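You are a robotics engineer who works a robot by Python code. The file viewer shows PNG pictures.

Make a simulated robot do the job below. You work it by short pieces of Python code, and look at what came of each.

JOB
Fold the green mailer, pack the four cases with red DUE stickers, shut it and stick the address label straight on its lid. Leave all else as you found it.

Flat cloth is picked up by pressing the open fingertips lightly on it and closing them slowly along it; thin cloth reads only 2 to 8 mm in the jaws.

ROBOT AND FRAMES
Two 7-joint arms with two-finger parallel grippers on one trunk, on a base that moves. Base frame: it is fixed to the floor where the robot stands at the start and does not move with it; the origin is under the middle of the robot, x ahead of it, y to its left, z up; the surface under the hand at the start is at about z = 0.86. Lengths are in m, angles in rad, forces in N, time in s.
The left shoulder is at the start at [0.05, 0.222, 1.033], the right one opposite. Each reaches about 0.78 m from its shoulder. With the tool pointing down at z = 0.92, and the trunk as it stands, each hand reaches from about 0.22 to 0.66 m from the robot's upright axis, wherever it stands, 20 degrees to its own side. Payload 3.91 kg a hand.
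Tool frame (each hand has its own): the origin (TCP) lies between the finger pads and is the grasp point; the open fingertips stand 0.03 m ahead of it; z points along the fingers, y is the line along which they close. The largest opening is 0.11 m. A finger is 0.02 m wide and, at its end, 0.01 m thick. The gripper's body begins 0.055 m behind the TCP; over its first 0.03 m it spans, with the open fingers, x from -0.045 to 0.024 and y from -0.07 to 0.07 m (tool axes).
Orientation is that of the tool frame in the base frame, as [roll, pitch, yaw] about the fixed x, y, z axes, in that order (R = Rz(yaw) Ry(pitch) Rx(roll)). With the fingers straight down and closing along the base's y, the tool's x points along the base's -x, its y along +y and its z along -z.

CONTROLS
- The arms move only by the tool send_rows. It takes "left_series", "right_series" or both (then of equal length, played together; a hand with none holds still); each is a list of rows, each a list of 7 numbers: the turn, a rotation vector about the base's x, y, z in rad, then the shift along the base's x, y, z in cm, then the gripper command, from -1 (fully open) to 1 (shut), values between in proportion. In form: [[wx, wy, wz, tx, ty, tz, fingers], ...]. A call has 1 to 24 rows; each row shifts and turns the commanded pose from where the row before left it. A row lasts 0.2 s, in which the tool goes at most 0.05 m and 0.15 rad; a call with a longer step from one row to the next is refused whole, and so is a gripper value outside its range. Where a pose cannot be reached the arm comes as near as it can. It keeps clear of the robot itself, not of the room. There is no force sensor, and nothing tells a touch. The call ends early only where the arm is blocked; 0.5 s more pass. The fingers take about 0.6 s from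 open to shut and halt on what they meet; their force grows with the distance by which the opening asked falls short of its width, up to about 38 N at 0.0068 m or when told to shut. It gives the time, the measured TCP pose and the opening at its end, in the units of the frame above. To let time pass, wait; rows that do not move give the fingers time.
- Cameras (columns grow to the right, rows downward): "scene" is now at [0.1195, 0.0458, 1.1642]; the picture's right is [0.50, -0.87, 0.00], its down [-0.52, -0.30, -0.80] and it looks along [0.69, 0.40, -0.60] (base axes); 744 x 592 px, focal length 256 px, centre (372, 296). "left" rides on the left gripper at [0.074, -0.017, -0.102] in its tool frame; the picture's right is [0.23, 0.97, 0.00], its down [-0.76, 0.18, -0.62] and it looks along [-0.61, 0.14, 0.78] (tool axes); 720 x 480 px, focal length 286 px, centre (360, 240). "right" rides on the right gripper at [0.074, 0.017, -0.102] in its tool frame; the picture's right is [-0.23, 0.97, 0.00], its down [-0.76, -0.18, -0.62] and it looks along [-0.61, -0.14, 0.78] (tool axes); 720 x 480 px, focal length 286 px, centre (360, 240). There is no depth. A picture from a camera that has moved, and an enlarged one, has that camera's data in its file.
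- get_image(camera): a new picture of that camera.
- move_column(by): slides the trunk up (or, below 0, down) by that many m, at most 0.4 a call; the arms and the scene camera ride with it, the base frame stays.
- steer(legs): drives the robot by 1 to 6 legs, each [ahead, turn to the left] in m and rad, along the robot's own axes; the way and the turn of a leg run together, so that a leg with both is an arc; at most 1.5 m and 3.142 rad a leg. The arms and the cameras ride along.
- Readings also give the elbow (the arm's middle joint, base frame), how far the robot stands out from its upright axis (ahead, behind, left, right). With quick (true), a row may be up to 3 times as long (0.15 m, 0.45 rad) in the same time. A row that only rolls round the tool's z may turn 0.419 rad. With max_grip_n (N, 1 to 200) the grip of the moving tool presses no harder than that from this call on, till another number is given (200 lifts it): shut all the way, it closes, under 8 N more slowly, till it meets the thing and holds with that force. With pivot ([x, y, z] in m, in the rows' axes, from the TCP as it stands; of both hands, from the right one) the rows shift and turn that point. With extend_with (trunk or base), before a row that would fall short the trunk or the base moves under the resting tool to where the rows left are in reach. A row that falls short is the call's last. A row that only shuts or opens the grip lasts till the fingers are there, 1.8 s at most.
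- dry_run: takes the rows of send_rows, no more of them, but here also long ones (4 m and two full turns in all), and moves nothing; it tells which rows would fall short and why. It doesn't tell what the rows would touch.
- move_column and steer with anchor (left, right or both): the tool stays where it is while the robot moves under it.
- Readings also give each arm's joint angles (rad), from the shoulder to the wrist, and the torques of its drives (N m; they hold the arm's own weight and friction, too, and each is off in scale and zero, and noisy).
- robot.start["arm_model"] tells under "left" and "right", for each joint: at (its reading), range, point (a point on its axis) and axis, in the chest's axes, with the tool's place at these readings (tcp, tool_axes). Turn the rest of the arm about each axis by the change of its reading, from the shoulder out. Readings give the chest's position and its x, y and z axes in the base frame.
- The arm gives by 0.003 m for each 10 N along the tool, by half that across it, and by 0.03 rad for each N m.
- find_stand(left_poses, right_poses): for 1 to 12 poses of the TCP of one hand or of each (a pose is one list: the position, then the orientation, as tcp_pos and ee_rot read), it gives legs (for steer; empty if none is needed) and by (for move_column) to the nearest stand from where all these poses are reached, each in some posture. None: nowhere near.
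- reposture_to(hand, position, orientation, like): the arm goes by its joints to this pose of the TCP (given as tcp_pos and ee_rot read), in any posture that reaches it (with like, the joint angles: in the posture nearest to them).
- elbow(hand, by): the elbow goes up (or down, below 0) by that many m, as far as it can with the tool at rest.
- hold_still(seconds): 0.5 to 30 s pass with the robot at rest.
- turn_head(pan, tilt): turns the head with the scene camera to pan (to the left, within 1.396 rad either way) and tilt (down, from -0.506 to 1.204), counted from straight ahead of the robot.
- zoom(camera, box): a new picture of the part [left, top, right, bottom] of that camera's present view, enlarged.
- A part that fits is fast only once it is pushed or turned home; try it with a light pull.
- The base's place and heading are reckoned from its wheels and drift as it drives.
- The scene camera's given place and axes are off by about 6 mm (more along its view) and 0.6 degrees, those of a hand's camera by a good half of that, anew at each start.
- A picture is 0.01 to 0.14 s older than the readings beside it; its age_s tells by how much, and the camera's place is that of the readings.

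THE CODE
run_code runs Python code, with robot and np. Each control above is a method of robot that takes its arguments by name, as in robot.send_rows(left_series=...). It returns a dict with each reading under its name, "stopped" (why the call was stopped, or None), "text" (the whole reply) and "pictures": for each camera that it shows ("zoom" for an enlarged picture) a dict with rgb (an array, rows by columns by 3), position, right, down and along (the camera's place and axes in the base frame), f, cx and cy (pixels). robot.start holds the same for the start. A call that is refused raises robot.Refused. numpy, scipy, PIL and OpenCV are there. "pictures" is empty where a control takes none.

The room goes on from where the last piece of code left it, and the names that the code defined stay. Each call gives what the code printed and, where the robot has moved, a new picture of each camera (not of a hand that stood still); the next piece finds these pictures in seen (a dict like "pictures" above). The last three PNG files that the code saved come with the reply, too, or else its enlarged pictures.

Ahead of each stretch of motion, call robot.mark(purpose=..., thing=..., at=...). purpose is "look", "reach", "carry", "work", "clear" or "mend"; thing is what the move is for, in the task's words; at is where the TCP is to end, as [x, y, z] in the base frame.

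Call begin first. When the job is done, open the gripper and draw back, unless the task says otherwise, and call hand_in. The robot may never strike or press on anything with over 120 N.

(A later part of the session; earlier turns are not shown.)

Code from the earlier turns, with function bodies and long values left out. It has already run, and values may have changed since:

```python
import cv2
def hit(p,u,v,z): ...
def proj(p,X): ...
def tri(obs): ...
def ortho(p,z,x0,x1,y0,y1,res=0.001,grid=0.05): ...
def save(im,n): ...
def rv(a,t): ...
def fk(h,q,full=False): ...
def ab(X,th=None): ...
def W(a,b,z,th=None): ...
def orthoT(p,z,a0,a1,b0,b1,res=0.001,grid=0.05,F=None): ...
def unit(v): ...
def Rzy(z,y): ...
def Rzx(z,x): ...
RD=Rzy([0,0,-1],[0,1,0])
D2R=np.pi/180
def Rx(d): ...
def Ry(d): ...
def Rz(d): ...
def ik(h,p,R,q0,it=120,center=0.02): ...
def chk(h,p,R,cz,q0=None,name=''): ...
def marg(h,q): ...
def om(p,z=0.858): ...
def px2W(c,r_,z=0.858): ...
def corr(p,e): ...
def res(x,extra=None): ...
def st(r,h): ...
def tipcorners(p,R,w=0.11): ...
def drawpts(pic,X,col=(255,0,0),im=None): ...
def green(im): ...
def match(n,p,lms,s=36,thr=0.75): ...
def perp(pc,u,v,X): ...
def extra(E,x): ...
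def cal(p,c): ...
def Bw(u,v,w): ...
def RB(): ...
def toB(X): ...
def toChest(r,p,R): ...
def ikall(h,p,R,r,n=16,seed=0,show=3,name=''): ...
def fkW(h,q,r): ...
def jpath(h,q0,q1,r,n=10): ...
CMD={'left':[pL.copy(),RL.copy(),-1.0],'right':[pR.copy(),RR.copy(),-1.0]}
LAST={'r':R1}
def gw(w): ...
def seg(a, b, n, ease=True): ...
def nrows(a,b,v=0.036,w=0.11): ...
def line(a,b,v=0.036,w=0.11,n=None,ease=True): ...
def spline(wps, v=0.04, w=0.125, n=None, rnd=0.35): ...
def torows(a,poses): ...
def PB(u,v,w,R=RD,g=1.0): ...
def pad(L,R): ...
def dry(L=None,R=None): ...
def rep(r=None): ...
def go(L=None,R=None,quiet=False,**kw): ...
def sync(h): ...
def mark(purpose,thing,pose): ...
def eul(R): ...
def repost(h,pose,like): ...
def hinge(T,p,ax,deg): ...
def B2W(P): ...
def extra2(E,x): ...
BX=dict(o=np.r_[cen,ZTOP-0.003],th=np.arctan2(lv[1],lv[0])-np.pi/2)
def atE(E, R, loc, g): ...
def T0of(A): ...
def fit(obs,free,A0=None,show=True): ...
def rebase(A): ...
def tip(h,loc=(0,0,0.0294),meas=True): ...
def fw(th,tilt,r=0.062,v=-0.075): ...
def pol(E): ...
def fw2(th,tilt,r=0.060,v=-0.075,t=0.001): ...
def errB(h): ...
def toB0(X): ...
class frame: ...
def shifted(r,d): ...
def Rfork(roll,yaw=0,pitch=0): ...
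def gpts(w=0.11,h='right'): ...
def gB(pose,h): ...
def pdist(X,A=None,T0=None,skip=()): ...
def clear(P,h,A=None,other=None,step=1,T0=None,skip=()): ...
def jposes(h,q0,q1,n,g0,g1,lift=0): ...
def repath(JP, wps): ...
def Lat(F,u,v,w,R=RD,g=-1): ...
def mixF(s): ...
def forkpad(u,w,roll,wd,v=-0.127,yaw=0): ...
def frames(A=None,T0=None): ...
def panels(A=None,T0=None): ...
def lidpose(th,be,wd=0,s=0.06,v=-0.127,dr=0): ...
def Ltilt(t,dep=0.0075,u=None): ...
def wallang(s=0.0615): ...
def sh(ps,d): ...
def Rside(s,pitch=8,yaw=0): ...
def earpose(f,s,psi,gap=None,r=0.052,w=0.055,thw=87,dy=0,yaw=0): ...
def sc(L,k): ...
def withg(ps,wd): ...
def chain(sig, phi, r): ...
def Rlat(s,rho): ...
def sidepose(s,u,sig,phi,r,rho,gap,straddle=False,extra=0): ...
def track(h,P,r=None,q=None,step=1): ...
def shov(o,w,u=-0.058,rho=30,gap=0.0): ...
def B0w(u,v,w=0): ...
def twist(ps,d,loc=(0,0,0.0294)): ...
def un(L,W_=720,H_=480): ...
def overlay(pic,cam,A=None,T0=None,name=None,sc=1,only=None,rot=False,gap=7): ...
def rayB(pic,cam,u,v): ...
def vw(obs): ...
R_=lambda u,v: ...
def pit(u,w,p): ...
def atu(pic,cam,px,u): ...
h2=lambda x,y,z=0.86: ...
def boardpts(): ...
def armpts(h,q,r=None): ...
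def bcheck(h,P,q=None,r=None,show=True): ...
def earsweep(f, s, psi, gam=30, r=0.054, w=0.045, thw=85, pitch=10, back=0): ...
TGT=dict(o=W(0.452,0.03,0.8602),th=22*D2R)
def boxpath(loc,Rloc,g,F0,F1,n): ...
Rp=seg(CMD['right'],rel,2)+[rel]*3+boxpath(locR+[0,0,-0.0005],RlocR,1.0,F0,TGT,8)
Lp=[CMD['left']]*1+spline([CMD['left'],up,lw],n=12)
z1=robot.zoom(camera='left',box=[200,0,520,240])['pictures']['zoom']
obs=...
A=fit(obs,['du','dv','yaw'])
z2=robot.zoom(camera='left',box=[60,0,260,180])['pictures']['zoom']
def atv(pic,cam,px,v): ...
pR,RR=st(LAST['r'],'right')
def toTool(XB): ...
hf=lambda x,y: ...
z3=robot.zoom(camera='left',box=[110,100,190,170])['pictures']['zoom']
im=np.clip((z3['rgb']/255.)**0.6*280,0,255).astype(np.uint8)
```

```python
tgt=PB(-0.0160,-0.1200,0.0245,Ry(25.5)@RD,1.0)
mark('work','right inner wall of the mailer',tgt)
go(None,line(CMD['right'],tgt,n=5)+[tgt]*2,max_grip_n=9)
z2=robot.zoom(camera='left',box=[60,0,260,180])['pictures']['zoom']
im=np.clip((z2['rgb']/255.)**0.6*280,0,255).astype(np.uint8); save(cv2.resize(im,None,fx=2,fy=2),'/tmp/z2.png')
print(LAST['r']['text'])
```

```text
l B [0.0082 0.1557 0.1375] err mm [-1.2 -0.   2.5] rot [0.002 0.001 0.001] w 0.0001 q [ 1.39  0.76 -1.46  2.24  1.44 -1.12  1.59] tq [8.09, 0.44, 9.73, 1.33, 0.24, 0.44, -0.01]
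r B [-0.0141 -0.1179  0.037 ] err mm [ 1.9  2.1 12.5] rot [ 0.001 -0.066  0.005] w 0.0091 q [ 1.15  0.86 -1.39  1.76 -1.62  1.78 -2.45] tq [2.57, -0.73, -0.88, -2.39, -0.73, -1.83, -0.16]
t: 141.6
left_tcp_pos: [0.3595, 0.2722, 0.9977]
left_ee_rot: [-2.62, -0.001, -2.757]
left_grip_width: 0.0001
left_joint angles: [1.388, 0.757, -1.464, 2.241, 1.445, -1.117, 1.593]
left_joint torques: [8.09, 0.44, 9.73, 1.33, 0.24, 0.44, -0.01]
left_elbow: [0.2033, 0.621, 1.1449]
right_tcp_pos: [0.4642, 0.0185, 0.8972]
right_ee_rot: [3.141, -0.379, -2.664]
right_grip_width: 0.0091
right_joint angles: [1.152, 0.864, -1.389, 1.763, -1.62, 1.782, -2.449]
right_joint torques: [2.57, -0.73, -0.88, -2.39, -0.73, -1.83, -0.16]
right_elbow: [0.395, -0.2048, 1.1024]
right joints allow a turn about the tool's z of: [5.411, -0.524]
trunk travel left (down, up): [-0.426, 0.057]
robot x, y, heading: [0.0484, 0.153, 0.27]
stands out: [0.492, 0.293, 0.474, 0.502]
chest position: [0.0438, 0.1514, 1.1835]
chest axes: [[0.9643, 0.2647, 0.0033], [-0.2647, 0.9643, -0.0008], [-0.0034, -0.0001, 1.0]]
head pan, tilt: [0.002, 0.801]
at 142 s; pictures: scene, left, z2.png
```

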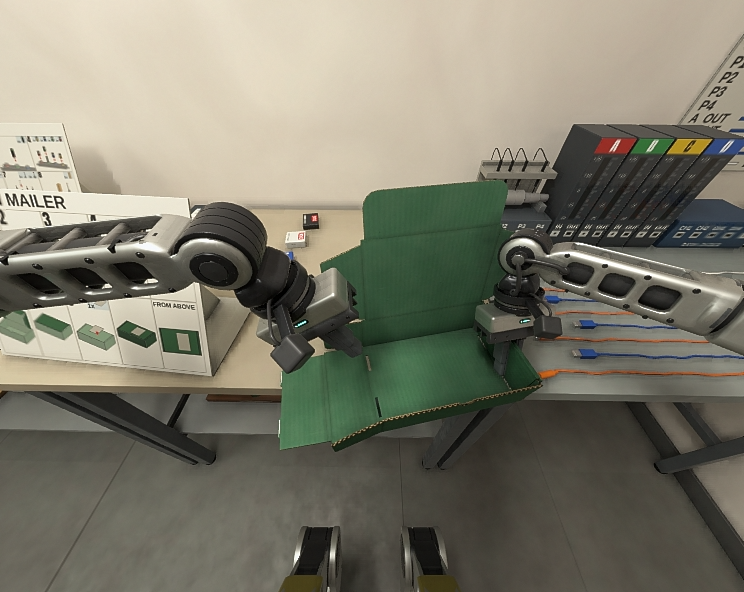

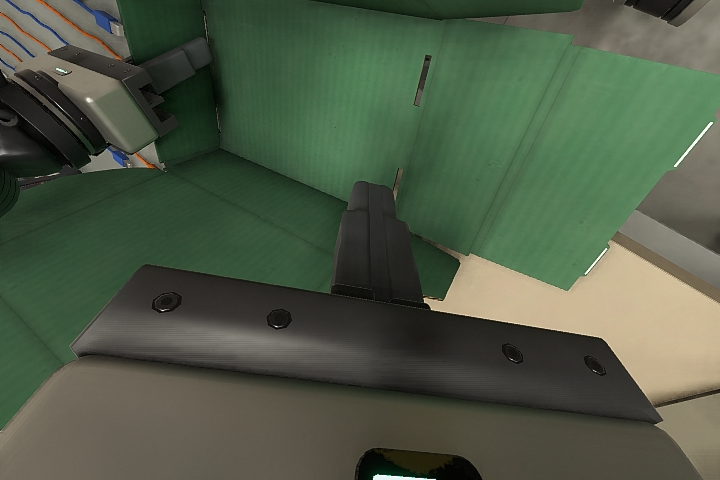

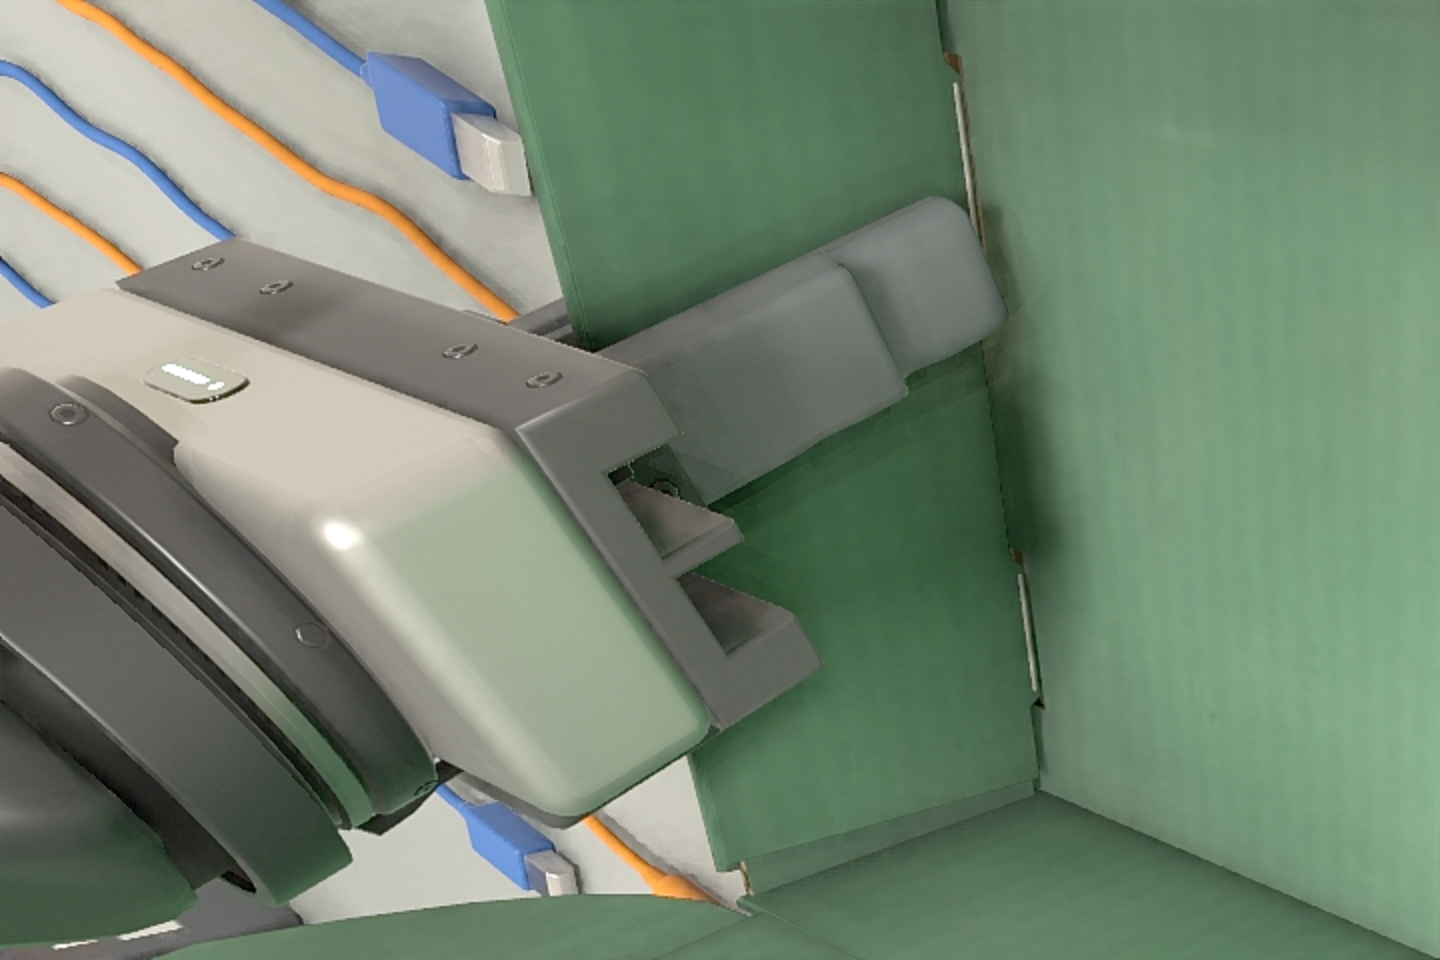

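```python
def zz(cam,box,name,g=0.6,k=1.5,gain=280):
    z=robot.zoom(camera=cam,box=box)['pictures']['zoom']
    im=np.clip((z['rgb']/255.)**g*gain,0,255).astype(np.uint8); save(cv2.resize(im,None,fx=k,fy=k,interpolation=cv2.INTER_CUBIC),name); return z
za=zz('left',[190,90,250,160],'/tmp/za.png')
zb=zz('left',[180,0,240,60],'/tmp/zb.png')
zc=zz('right',[280,20,440,200],'/tmp/zc.png')
```

```text
at 144 s; pictures: za.png, zb.png, zc.png
```

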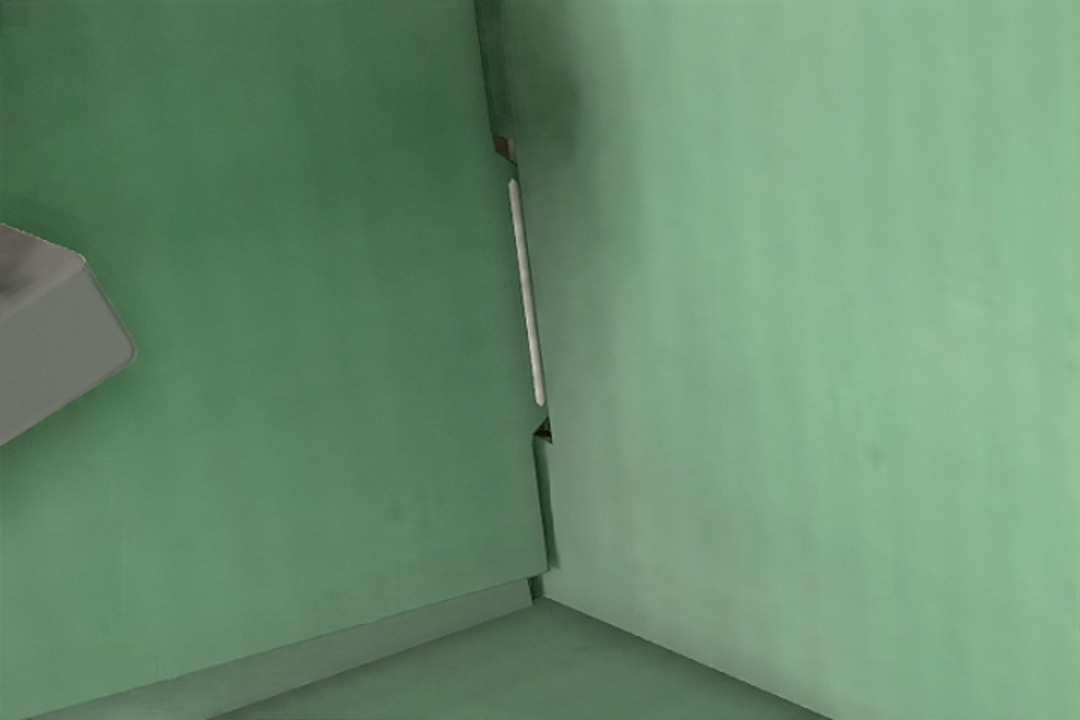

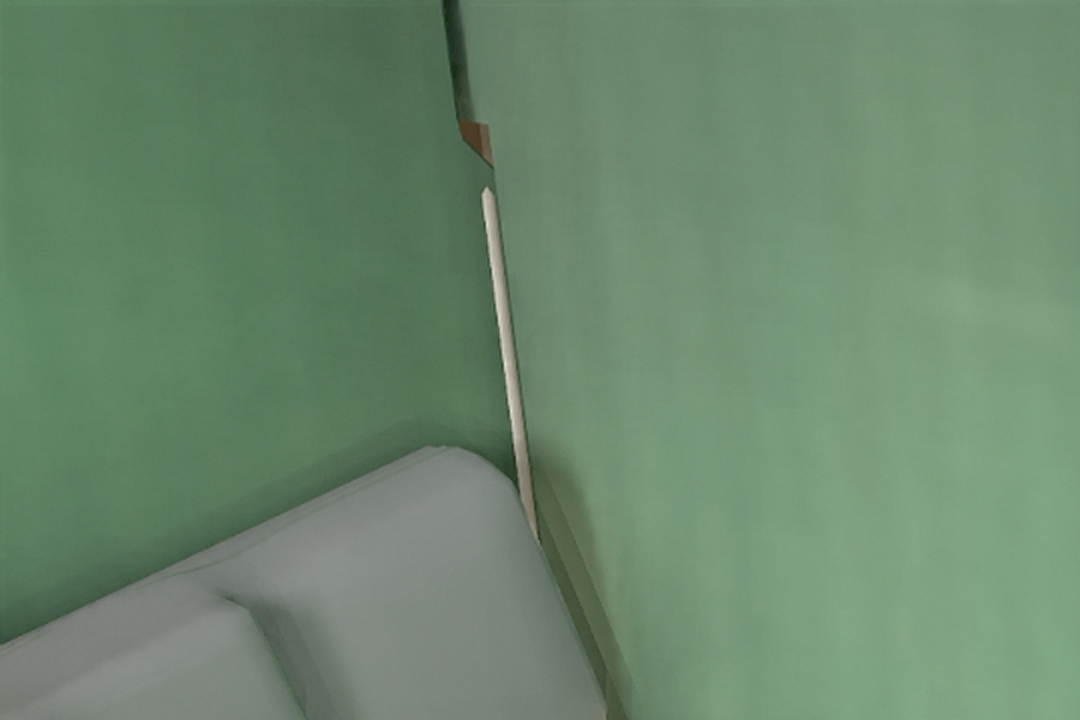

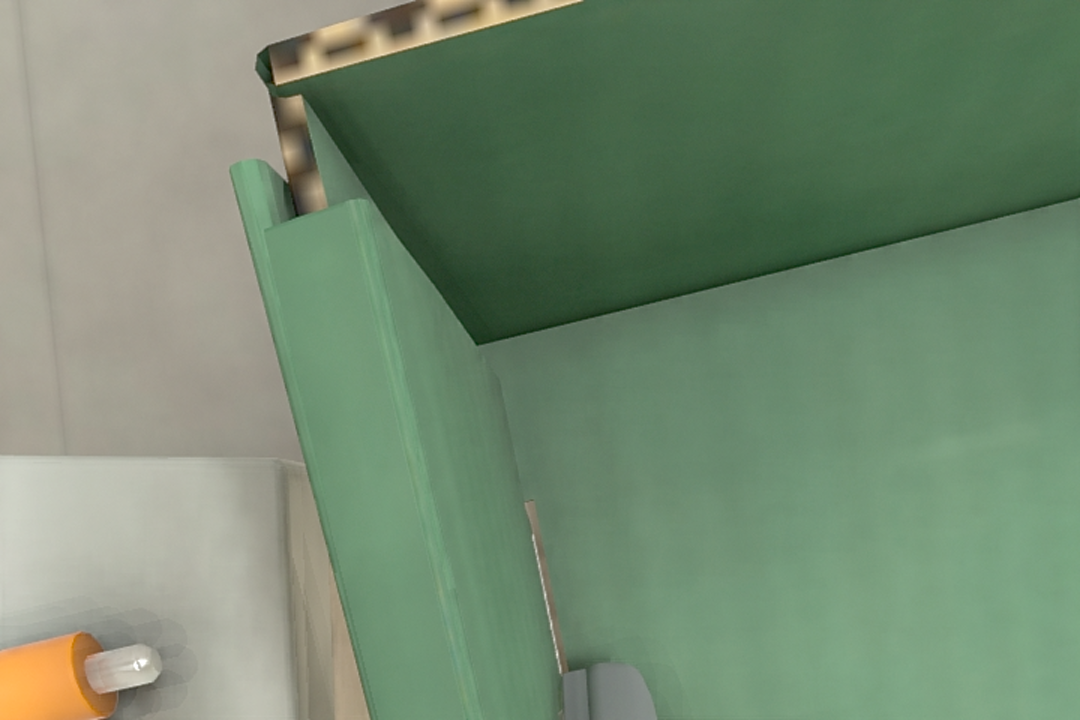

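```python
pl=robot.get_image(camera='left')['pictures']['left']; pscn=robot.get_image(camera='scene')['pictures']['scene']
zd=zz('left',[340,0,640,300],'/tmp/zd.png',k=2)
ze=zz('scene',[270,330,570,480],'/tmp/ze.png',k=2)
zf=zz('left',[120,130,240,210],'/tmp/zf.png',k=2)
```

```text
at 144 s; pictures: zd.png, ze.png, zf.png
```

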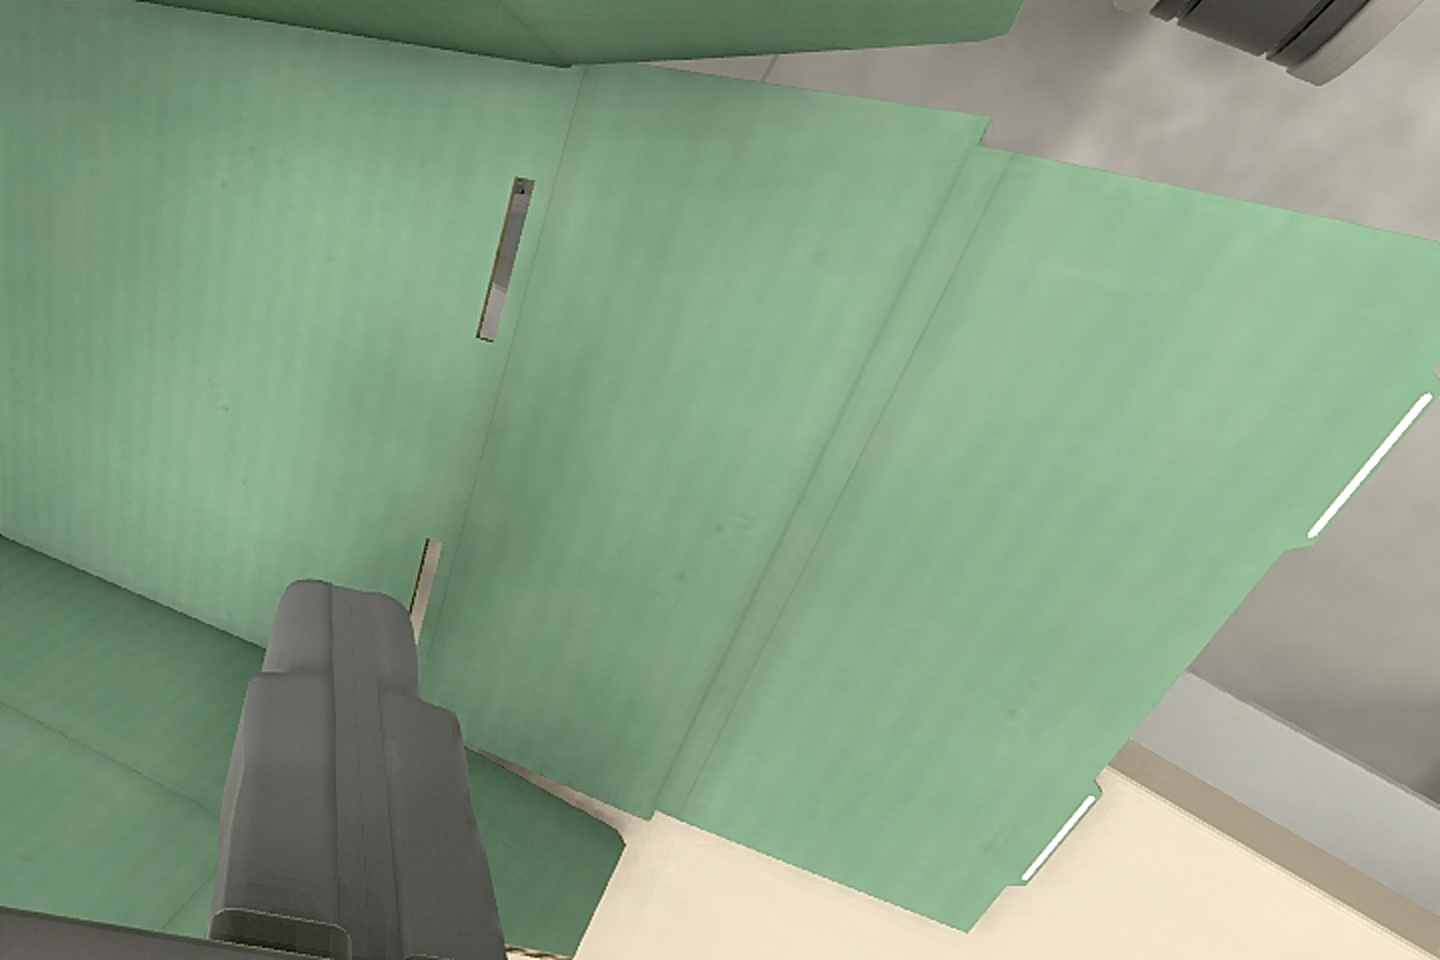

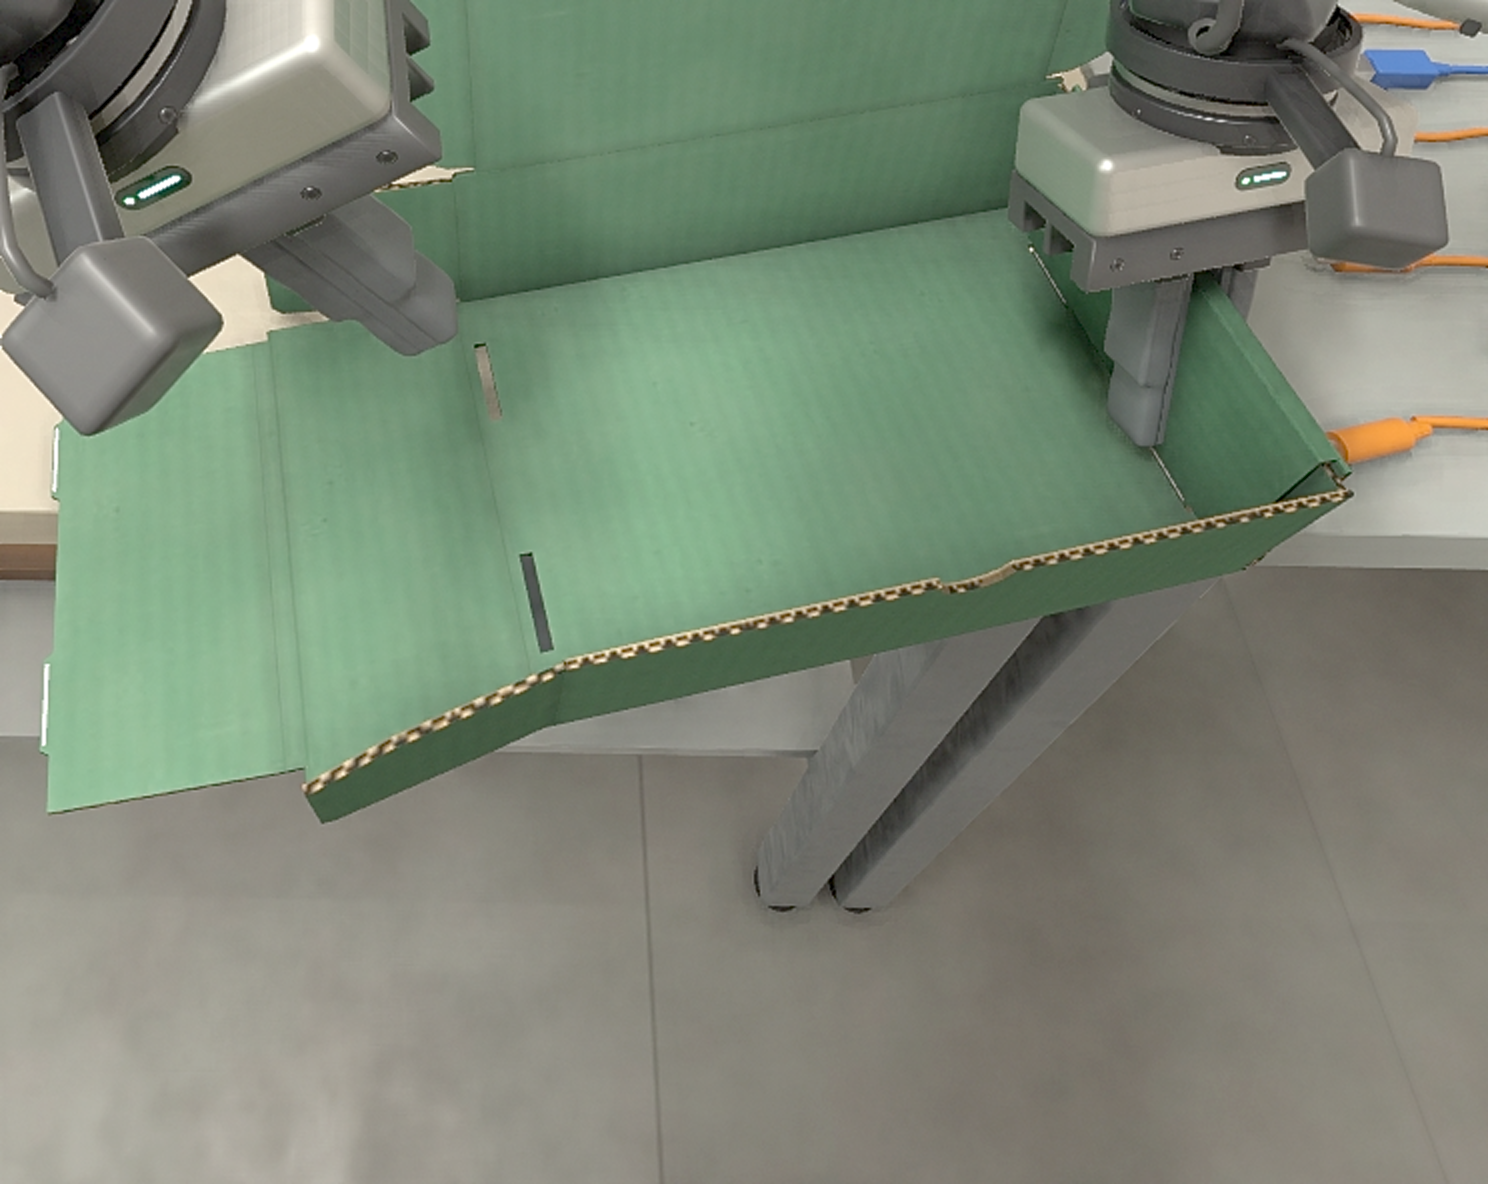

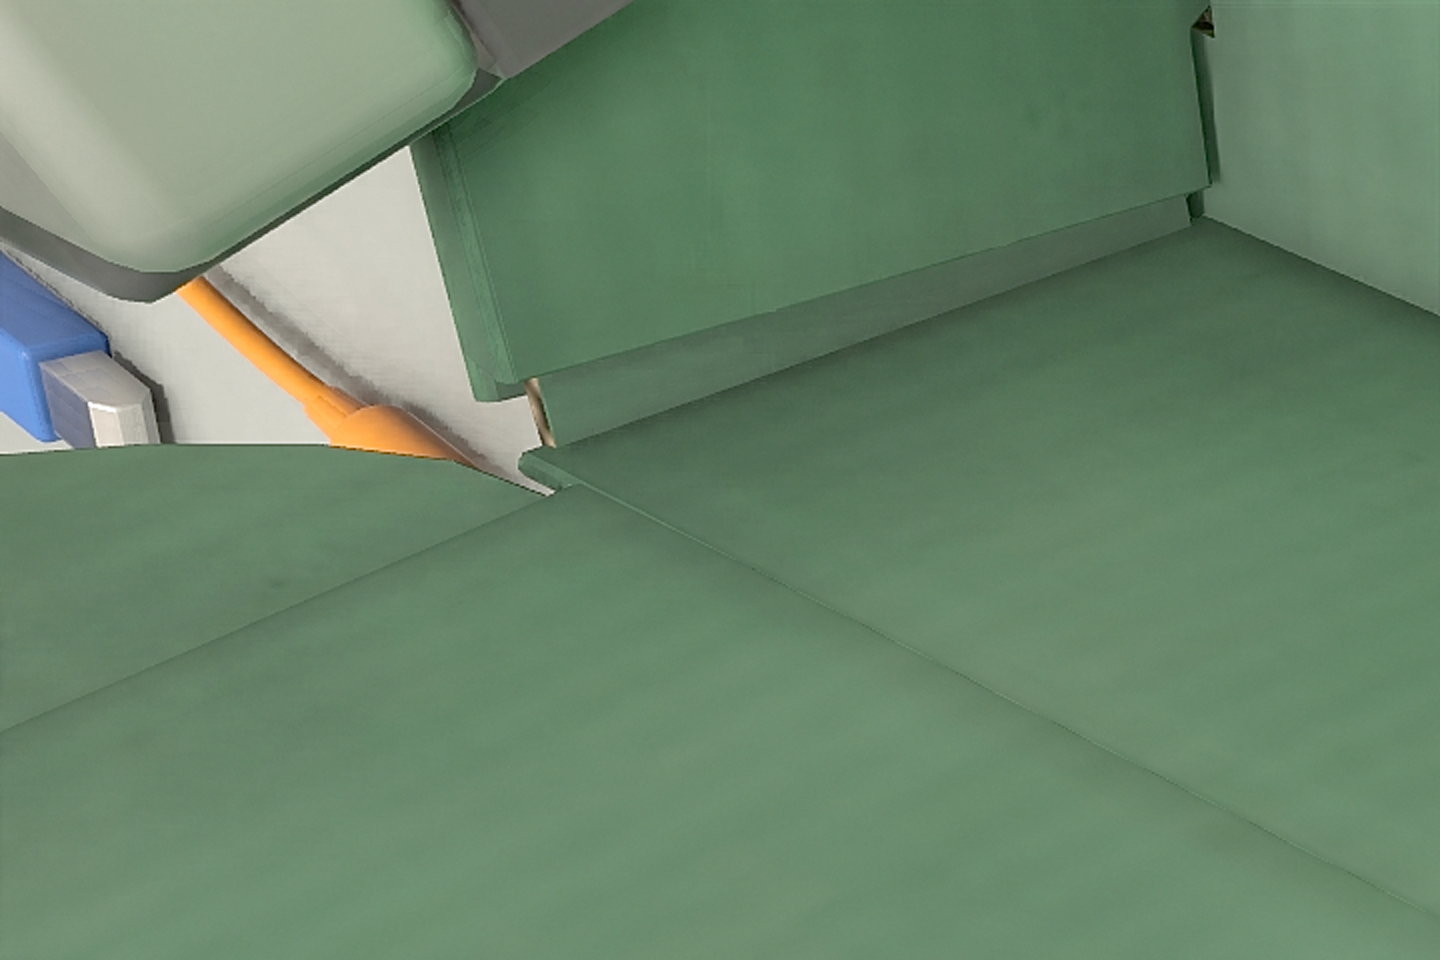

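```python
obs=[(zd,'left',sc([('base',(-0.058,0.1145),(515,177)),('base',(-0.058,0.1195),(535,180)),('base',(-0.026,0.1145),(476,337)),('base',(-0.026,0.1195),(493,342)),('base',(0.026,0.1145),(426,538)),('base',(0.026,0.1195),(442,543))],2)),
 (za,'left',sc([('base',(0.026,-0.1145),(515,140)),('base',(0.058,-0.1145),(553,444))],1.5)),(zb,'left',sc([('base',(-0.058,-0.1145),(490,125))],1.5)),(zc,'right',sc([('base',(-0.058,-0.1145),(535,501)),('front',(-0.1525,-0.12),(275,84))],1.5)),
 (zf,'left',sc([('back',(0.1525,-0.112),(582,485))],2)),
 (ze,'scene',sc([('base',(-0.058,0.1145),(553,650)),('base',(-0.026,0.1145),(533,552)),('base',(0.058,0.1195),(474,345)),('back',(0.1525,0.112),(475,170)),('front',(-0.1525,0.12),(562,661))],2))]
A=fit(obs,['du','dv','yaw','dw','pitch','roll','front','back'])
A=fit(obs,['du','dv','yaw','front','back']); rebase(A)
def atw(pic,cam,px,w):
    o,d=rayB(pic,cam,*px); return o+d*(w-o[2])/d[2]
for n,px in [('outer front corner',(991,118)),('strip outer',(978,146)),('strip inner',(1015,152)),('inner edge at tab',(1285,549)),('tab end',(1314,546)),('bead',(1312,535)),('bead2',(1428,397)),('inner back corner',(969,933)),('outer back corner',(649,820)),('side crease',(583,66)),('tab2 root',(1006,886)),('tab2 end',(1026,885))]:
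    print(n,np.round(atw(zd,'left',hf(*px),0.003),4))
for n,px,v in [('inner low corner',(1211,184),-0.1155),('inner top corner',(515,382),-0.1155),('outer top',(475,400),-0.1235),('ear top at strip',(540,382),-0.1185),('ear top at crease',(555,445),-0.1185),('ear low',(1187,200),-0.1185)]:
    print(n,np.round(atv(zf,'left',hf(*px),v),4))
```

```text
{'du': 2.0, 'dv': 0.8, 'yaw': -0.1, 'dw': -1.9, 'pitch': 0.3, 'roll': -0.2, 'front': 83.5, 'back': 82.6} res mm [0.4 0.5 1.  1.1 0.5 0.3 0.1 1.1 0.5 0.6 0.4 0.3 1.3 0.5 0.4 0.3 0.3]
{'du': 1.7, 'dv': 1.6, 'yaw': 0.0, 'front': 83.4, 'back': 83.4} res mm [0.7 0.3 1.3 1.3 0.2 0.1 0.7 0.8 0.6 0.6 0.7 1.  1.6 1.1 1.4 0.5 0.8]
outer front corner [-0.0796  0.1982  0.003 ]
strip outer [-0.0755  0.1983  0.003 ]
strip inner [-0.0755  0.2042  0.003 ]
inner edge at tab [-0.0255  0.2755  0.003 ]
tab end [-0.0272  0.2787  0.003 ]
bead [-0.0288  0.2774  0.003 ]
bead2 [-0.0527  0.2775  0.003 ]
inner back corner [0.0748 0.2754 0.003 ]
outer back corner [0.0811 0.1975 0.003 ]
side crease [-0.0782  0.1236  0.003 ]
tab2 root [0.0591 0.2751 0.003 ]
tab2 end [0.0569 0.2782 0.003 ]
inner low corner [ 0.0733 -0.1155  0.0043]
inner top corner [ 0.0766 -0.1155  0.0758]
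outer top [ 0.081  -0.1235  0.0754]
ear top at strip [ 0.0785 -0.1185  0.0722]
ear top at crease [ 0.0844 -0.1185  0.0723]
ear low [ 0.0757 -0.1185  0.0052]
at 144 s; pictures: none, as the robot has not moved
```

```python
a=withg(CMD['right'],0.02); b=PB(-0.0165,-0.1195,0.056,Ry(20)@RD,gw(0.026))
mark('clear','right inner wall of the mailer',b)
go(None,[a,a]+line(a,b,n=3),max_grip_n=200)
za2=zz('left',[190,90,250,160],'/tmp/za.png')
zb2=zz('left',[180,0,240,60],'/tmp/zb.png')
zf2=zz('left',[120,130,240,210],'/tmp/zf.png',k=2)
```

```text
l B [0.0087 0.1528 0.1372] err mm [ 0.9 -1.2  2.2] rot [0.002 0.003 0.001] w 0.0001 q [ 1.39  0.76 -1.46  2.24  1.45 -1.12  1.59] tq [7.87, -0.04, 9.27, 1.22, 0.09, 0.52, 0.03]
r B [-0.015  -0.1192  0.055 ] err mm [ 1.5  0.3 -1. ] rot [ 0.001 -0.003  0.004] w 0.0264 q [ 1.18  0.88 -1.36  1.82 -1.6   1.8  -2.42] tq [11.25, 0.75, 4.95, 1.27, 0.16, 0.26, -0.08]
at 146 s; pictures: scene, right, za.png, zb.png, zf.png
```

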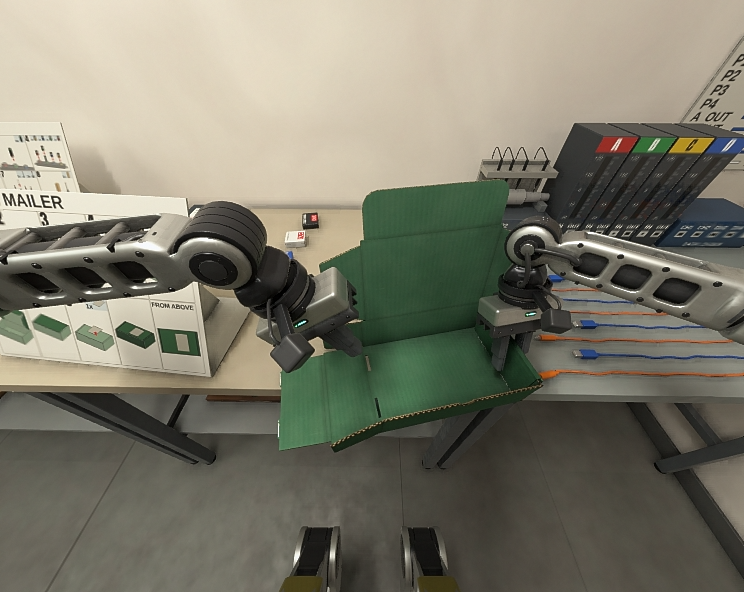

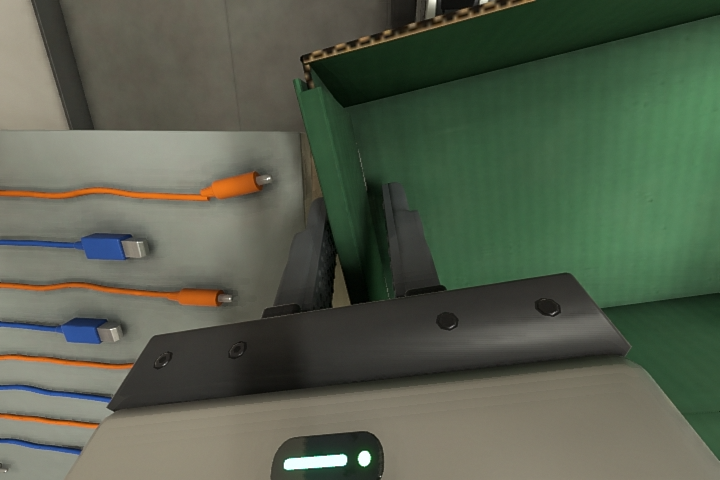

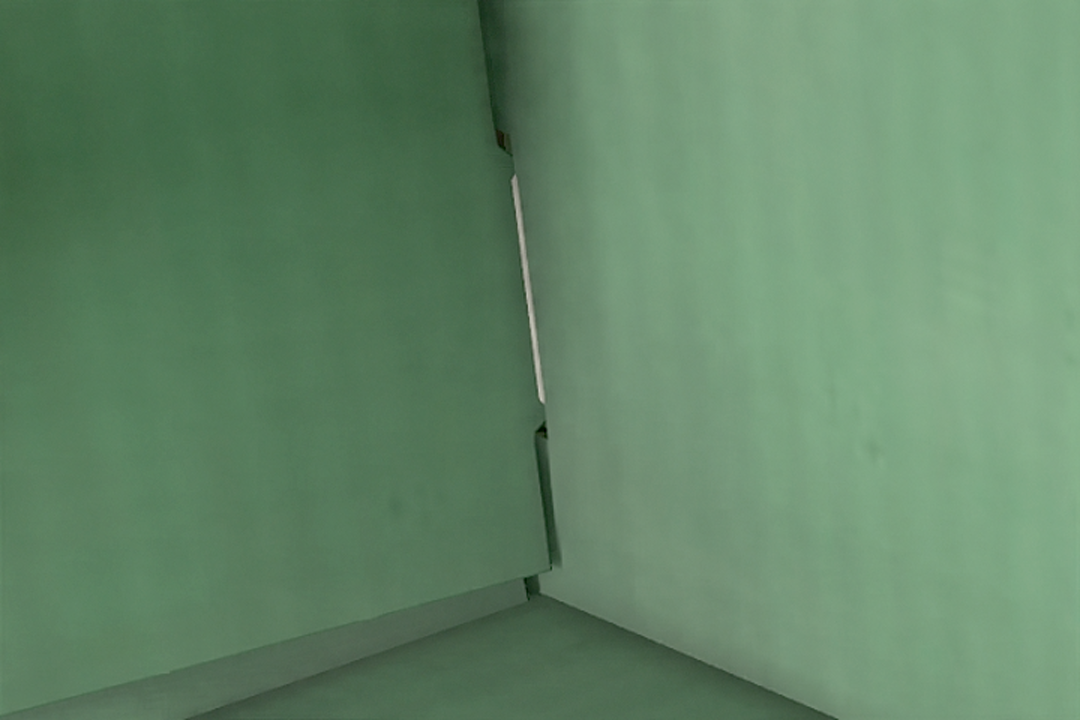

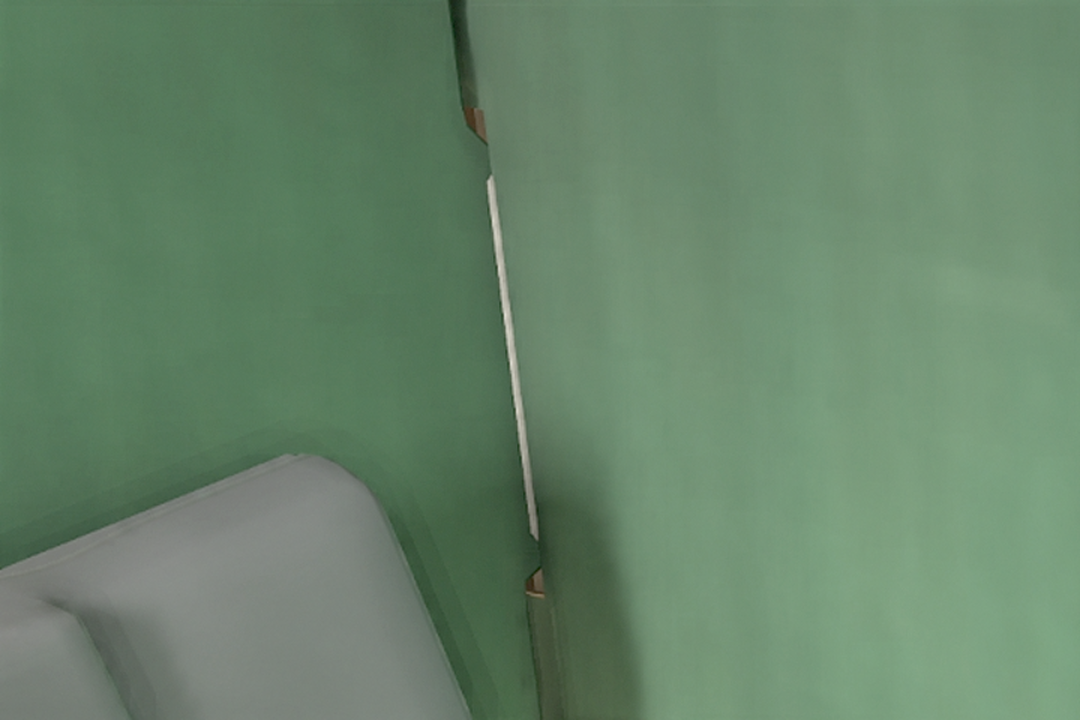

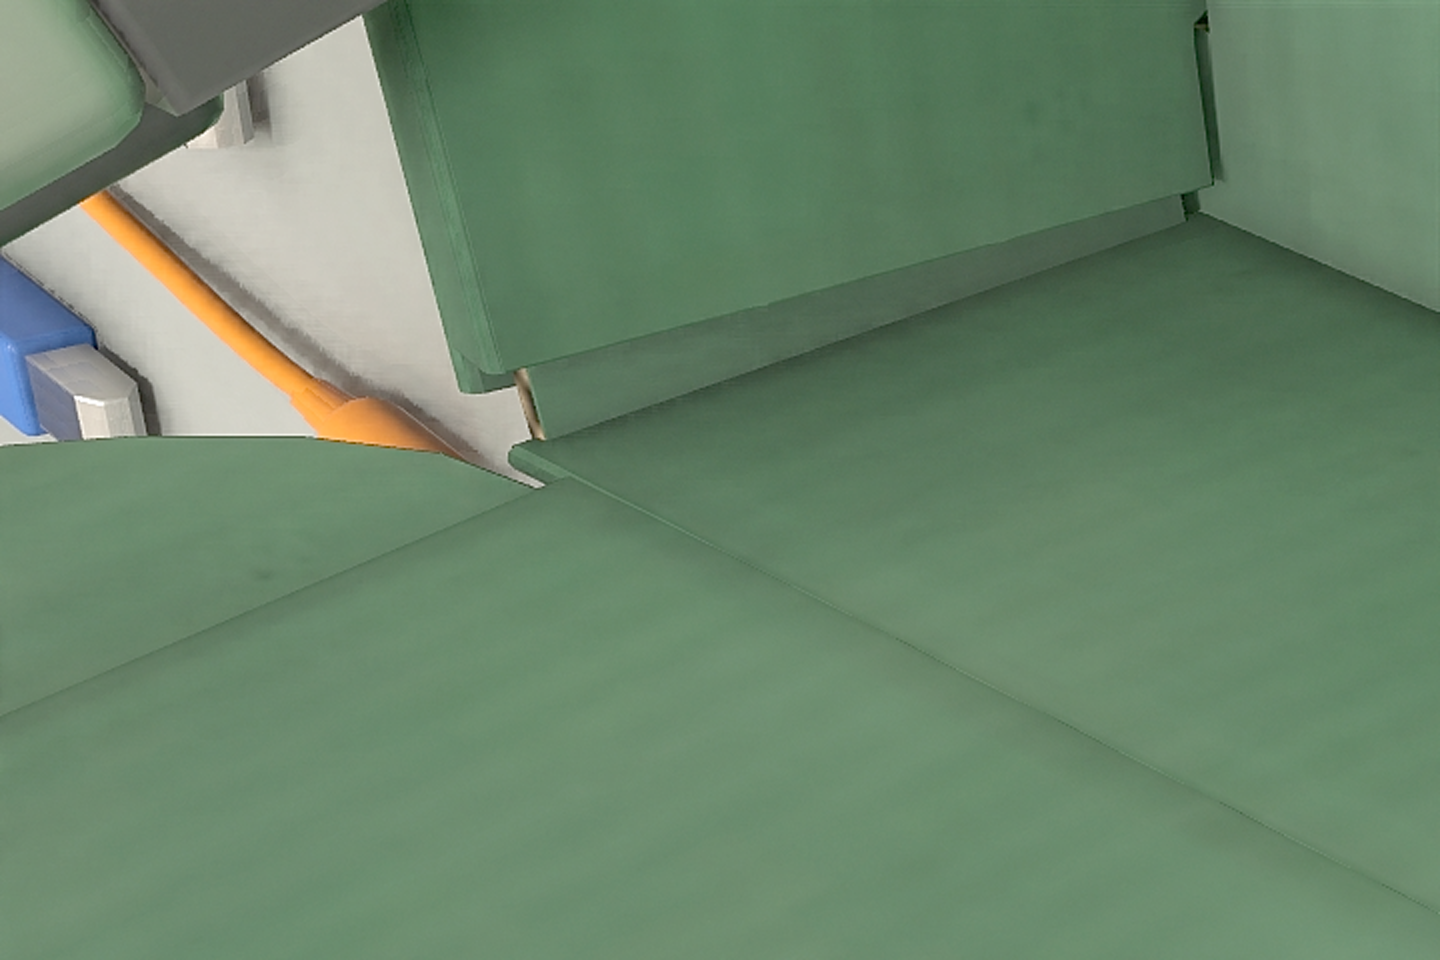

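```python
zc2=zz('right',[280,50,360,105],'/tmp/zc.png',k=2)
zg=zz('right',[330,130,410,200],'/tmp/zg.png',k=2)
zh=zz('left',[660,110,720,180],'/tmp/zh.png',k=2,g=1,gain=230)
```

```text
at 146 s; pictures: zc.png, zg.png, zh.png
```

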